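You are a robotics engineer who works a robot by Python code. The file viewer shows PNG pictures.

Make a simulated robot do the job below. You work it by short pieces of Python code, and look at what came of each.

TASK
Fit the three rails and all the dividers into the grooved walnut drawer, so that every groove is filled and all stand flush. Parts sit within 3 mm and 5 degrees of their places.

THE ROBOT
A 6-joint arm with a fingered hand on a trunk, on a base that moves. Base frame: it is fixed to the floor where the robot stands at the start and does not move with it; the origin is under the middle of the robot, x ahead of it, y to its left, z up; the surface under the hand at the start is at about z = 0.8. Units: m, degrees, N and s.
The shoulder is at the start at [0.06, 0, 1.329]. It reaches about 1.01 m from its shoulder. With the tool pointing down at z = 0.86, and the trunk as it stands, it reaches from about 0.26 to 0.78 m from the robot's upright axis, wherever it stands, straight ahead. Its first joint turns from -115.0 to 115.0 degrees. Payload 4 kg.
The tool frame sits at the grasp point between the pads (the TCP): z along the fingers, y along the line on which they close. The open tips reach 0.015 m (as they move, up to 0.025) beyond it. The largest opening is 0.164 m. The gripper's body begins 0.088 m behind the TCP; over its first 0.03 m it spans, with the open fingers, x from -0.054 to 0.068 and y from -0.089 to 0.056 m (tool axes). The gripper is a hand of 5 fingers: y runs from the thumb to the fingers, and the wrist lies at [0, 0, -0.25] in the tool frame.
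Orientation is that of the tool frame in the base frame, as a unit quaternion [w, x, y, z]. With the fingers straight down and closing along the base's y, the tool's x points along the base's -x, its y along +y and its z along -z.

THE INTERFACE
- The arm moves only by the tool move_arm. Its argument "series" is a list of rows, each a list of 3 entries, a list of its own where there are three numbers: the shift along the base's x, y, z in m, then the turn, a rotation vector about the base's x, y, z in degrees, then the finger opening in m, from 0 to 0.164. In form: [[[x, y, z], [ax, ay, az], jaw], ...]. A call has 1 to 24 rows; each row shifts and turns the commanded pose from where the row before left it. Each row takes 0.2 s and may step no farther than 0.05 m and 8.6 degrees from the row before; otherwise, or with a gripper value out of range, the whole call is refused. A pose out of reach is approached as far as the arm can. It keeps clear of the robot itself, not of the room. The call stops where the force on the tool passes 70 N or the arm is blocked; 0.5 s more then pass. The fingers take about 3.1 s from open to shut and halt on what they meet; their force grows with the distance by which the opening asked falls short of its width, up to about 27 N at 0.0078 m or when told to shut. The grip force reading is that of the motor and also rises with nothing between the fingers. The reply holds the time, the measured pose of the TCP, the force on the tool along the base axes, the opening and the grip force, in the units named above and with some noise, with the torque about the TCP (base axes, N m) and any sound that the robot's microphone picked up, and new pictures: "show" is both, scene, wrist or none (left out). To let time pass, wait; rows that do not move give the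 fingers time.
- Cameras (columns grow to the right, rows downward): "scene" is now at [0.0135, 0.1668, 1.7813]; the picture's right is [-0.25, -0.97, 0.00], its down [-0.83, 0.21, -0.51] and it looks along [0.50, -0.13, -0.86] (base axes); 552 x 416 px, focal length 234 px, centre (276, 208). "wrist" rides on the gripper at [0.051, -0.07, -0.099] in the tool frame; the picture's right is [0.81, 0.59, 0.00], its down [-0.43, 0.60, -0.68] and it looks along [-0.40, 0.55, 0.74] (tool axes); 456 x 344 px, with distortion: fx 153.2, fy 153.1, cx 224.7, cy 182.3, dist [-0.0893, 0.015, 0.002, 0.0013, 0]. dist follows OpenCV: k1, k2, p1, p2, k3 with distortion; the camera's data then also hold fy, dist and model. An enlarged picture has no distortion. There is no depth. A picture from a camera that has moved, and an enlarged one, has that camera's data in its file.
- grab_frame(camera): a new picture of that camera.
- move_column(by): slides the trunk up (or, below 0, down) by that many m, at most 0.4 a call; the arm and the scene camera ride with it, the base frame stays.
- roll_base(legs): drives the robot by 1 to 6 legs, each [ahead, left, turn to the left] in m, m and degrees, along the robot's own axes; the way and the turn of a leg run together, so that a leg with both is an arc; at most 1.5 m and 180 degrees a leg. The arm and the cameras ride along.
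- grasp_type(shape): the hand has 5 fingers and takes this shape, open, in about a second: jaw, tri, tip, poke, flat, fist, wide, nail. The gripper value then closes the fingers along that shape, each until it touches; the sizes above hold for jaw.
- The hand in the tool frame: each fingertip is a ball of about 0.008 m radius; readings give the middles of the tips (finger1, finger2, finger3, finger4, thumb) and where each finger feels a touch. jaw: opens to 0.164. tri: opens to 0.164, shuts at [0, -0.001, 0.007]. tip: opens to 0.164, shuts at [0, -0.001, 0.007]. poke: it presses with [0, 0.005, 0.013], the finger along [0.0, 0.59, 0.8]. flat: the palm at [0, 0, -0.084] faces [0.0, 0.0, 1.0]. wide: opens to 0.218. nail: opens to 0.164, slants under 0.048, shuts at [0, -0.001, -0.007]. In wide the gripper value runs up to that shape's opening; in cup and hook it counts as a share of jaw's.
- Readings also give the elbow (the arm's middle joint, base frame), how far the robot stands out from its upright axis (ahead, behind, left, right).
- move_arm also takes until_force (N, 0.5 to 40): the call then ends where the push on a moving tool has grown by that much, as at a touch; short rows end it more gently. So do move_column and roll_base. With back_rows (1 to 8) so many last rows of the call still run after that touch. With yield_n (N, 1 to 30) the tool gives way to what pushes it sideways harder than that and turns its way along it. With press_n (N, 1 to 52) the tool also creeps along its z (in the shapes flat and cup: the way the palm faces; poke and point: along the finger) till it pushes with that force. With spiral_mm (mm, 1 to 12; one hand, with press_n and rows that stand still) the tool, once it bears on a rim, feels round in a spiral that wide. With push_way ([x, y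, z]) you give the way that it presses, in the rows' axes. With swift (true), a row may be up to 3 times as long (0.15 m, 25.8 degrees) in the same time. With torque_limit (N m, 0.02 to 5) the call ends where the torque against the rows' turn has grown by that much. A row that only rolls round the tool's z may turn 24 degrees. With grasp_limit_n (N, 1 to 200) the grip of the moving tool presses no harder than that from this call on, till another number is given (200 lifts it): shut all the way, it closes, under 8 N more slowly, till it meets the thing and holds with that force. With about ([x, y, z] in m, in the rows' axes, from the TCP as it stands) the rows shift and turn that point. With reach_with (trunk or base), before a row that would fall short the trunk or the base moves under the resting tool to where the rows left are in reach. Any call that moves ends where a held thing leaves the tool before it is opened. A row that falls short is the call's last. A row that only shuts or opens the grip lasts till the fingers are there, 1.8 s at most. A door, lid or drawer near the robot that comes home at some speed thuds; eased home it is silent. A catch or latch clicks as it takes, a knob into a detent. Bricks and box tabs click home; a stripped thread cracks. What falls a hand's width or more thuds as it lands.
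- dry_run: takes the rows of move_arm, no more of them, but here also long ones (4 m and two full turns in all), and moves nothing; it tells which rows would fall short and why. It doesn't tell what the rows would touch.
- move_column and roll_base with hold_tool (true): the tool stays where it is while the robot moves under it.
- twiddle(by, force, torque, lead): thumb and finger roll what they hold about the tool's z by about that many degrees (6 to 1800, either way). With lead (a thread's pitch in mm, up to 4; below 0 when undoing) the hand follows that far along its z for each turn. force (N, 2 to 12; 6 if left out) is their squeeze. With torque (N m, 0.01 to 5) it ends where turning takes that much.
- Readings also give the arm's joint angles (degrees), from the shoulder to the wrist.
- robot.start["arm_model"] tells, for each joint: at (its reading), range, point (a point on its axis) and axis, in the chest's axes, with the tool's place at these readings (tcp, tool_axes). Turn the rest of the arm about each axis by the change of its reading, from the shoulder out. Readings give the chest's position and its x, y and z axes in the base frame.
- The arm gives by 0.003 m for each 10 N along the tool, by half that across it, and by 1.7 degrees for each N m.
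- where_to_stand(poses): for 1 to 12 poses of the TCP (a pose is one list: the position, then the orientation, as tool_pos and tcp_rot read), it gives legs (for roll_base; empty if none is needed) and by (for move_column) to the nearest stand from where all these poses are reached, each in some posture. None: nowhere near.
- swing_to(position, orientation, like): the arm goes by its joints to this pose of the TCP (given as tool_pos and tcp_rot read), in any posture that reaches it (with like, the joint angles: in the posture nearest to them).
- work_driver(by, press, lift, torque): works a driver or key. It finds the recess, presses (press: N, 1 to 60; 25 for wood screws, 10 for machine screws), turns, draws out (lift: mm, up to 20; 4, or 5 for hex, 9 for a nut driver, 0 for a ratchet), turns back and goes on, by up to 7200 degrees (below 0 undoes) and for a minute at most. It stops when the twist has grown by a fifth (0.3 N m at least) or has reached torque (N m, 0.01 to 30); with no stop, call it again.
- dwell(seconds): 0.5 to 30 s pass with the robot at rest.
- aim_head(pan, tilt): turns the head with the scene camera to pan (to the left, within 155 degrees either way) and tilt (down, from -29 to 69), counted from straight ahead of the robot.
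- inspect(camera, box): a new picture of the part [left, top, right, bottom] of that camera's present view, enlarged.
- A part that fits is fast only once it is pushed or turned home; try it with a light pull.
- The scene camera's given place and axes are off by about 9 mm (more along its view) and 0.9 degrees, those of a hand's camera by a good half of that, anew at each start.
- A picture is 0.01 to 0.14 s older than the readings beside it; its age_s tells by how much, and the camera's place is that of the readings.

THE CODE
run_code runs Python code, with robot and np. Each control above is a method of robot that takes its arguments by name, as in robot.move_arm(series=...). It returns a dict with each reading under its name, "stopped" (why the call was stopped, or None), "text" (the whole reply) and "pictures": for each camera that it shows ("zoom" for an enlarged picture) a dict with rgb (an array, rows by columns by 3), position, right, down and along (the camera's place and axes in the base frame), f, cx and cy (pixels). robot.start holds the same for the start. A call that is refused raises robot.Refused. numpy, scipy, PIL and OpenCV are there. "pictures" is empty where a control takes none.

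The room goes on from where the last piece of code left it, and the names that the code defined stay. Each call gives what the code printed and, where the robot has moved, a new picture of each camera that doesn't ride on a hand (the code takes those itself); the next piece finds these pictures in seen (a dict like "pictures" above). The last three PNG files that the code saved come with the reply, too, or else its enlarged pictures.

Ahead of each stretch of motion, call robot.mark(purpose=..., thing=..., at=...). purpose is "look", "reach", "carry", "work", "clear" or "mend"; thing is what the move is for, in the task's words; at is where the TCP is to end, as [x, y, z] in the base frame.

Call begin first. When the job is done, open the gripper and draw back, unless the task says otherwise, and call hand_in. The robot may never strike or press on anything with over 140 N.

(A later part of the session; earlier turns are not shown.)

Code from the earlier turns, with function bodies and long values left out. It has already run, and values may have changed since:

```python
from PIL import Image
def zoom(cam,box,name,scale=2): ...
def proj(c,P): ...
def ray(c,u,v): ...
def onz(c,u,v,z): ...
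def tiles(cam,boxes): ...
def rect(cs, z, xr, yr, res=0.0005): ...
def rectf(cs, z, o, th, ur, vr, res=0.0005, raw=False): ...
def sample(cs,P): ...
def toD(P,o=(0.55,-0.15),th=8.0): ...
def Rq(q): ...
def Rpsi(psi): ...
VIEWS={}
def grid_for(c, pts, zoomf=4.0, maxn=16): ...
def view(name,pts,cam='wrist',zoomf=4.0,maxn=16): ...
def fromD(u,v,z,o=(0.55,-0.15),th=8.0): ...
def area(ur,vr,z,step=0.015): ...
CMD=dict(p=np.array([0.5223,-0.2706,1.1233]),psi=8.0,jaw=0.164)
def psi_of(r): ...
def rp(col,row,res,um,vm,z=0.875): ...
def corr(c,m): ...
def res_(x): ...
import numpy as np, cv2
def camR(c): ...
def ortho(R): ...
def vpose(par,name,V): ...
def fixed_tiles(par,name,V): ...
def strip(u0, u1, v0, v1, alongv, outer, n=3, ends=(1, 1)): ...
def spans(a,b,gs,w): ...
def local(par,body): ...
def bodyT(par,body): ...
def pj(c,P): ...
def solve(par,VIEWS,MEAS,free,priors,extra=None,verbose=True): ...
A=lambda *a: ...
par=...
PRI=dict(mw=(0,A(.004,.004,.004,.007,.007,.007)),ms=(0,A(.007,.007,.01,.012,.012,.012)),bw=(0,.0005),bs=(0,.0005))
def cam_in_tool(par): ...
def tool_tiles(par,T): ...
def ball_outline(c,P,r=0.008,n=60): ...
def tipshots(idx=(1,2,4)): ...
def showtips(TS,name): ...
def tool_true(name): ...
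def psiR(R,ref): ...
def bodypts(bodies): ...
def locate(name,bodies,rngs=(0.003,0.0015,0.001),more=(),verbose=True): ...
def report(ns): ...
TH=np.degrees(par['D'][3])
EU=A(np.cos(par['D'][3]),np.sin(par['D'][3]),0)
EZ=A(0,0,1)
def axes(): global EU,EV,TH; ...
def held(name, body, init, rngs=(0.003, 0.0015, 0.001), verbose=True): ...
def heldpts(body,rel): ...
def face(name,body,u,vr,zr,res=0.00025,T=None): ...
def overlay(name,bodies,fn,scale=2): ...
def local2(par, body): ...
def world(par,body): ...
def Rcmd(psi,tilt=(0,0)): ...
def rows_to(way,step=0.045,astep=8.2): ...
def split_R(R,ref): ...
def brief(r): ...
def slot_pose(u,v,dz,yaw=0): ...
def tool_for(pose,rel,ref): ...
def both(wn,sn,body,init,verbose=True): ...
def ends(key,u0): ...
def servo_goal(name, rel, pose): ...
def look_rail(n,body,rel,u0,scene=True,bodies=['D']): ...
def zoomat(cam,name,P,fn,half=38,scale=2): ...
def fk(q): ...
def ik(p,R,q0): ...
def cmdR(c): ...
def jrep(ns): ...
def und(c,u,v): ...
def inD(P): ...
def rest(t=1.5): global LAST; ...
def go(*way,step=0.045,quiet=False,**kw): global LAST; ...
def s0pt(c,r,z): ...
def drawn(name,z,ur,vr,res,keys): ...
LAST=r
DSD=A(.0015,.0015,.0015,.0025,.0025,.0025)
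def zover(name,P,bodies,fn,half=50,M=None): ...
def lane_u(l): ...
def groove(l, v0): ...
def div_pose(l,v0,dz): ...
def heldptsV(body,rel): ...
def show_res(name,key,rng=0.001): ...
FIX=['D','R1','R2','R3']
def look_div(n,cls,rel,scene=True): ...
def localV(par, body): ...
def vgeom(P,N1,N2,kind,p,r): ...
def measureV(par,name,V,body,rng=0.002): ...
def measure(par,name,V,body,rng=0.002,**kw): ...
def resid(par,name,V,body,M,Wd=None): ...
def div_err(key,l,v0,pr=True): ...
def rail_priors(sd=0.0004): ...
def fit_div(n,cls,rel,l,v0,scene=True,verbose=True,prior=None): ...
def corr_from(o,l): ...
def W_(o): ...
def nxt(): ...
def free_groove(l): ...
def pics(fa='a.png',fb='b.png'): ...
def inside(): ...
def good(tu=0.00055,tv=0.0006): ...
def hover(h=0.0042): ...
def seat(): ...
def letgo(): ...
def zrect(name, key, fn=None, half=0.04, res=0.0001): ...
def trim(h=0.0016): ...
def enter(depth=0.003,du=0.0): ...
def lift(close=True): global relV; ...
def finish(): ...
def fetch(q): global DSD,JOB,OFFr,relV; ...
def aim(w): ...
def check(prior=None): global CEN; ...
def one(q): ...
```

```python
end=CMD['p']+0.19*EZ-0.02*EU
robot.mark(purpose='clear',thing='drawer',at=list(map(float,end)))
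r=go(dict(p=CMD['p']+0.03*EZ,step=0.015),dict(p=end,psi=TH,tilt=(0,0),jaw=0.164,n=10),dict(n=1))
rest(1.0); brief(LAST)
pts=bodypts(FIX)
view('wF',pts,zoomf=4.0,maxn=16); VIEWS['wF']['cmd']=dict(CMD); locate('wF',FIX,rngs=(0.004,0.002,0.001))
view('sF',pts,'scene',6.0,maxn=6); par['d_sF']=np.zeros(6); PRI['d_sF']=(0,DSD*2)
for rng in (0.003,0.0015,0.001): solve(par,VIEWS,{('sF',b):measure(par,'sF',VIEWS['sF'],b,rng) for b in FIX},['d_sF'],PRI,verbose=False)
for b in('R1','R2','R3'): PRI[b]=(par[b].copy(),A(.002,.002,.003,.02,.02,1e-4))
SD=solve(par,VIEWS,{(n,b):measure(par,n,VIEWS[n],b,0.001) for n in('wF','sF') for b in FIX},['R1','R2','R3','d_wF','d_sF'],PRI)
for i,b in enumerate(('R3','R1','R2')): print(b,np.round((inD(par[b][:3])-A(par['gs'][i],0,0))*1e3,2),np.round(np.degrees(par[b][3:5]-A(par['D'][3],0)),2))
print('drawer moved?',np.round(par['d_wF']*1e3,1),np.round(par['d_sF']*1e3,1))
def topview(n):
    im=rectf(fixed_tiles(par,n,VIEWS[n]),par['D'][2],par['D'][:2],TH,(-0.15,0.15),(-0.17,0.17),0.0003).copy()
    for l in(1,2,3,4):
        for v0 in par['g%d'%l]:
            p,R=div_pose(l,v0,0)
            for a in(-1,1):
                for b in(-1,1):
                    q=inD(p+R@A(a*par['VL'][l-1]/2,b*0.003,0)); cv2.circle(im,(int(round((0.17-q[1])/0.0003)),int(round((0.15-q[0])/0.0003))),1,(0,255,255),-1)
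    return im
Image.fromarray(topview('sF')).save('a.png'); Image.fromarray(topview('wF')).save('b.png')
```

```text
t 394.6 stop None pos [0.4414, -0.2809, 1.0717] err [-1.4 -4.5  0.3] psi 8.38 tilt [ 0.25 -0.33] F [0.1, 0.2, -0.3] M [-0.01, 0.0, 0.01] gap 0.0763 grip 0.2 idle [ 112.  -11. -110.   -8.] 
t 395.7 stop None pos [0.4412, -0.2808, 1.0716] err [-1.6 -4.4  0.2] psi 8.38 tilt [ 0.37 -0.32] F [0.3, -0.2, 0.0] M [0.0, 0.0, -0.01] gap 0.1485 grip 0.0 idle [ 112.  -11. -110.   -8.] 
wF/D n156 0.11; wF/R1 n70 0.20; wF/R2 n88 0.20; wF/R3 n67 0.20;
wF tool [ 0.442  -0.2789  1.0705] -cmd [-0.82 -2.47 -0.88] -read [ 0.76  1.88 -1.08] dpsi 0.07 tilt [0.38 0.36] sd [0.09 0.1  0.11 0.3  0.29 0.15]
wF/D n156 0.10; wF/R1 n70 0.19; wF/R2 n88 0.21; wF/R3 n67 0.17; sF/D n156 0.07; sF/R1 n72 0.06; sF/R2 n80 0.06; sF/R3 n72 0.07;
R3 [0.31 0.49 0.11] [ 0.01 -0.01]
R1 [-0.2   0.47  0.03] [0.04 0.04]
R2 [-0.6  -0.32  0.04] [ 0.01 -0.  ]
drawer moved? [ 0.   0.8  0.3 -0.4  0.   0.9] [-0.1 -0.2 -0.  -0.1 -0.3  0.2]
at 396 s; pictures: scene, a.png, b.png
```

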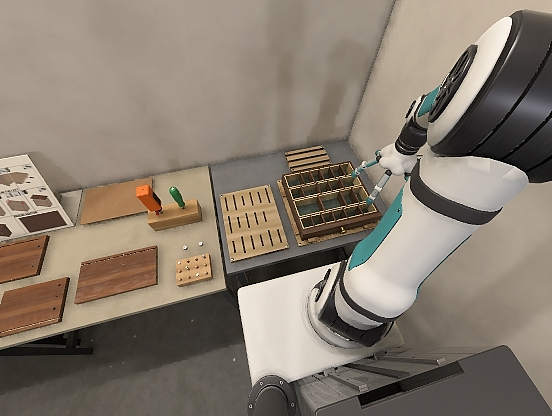

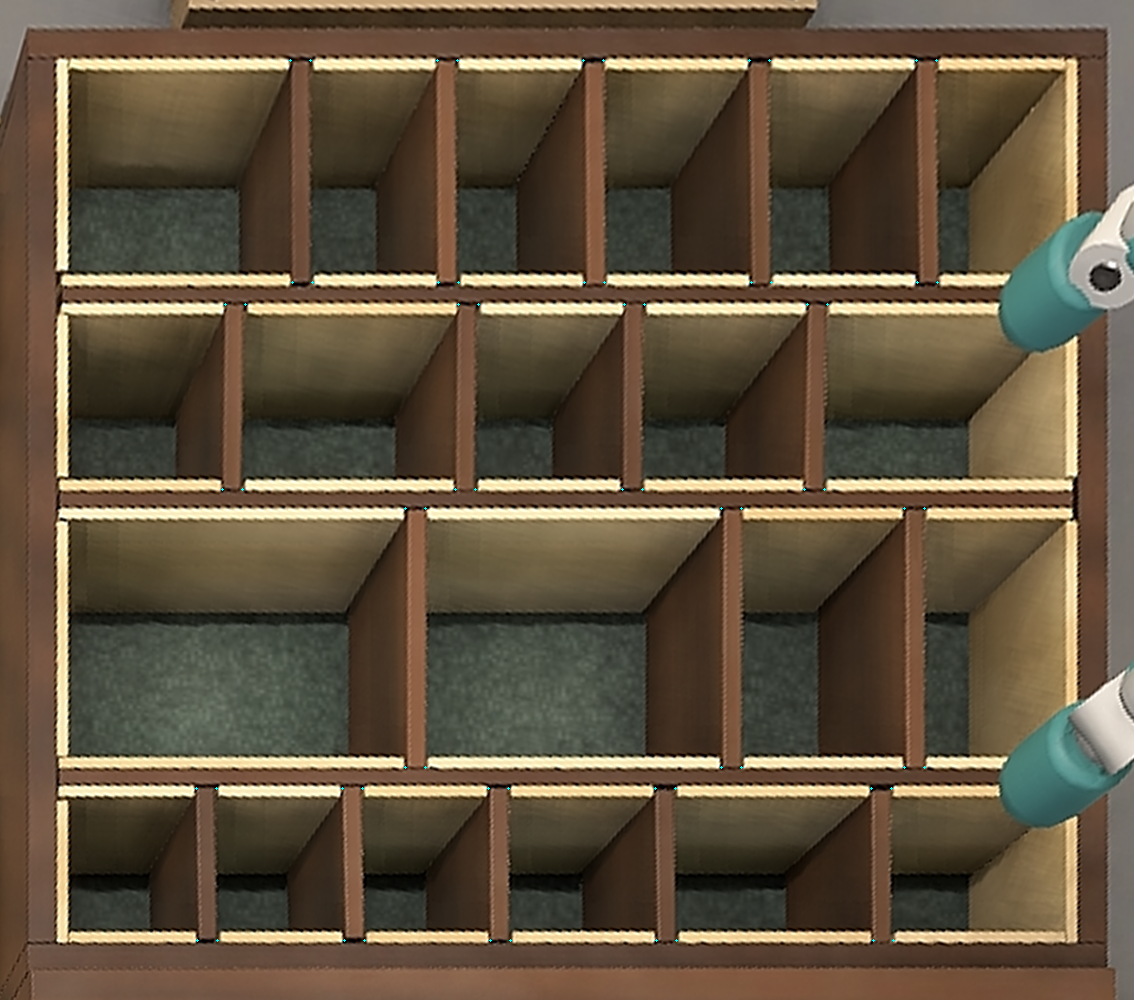

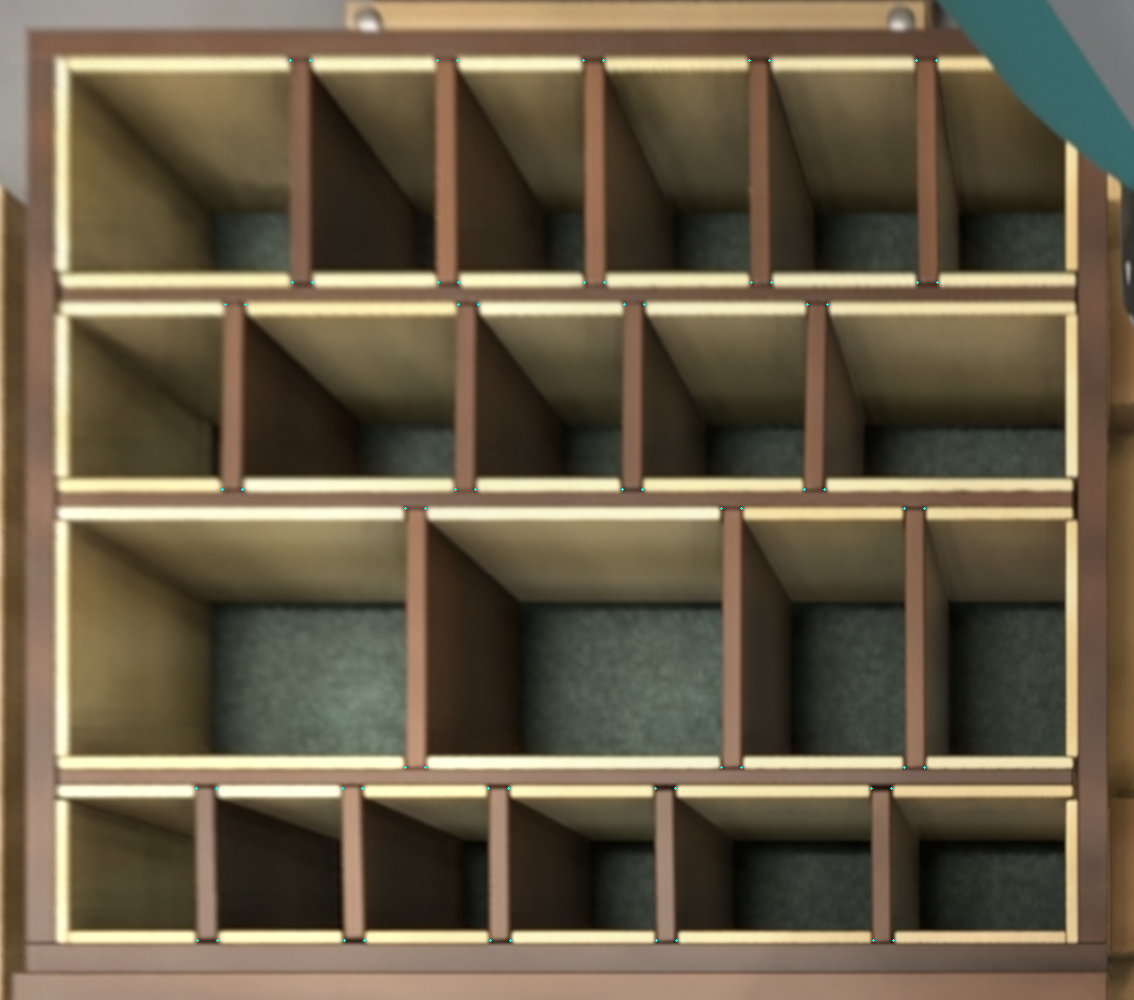

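Request:
hand_in()

```text
Handed in.
```

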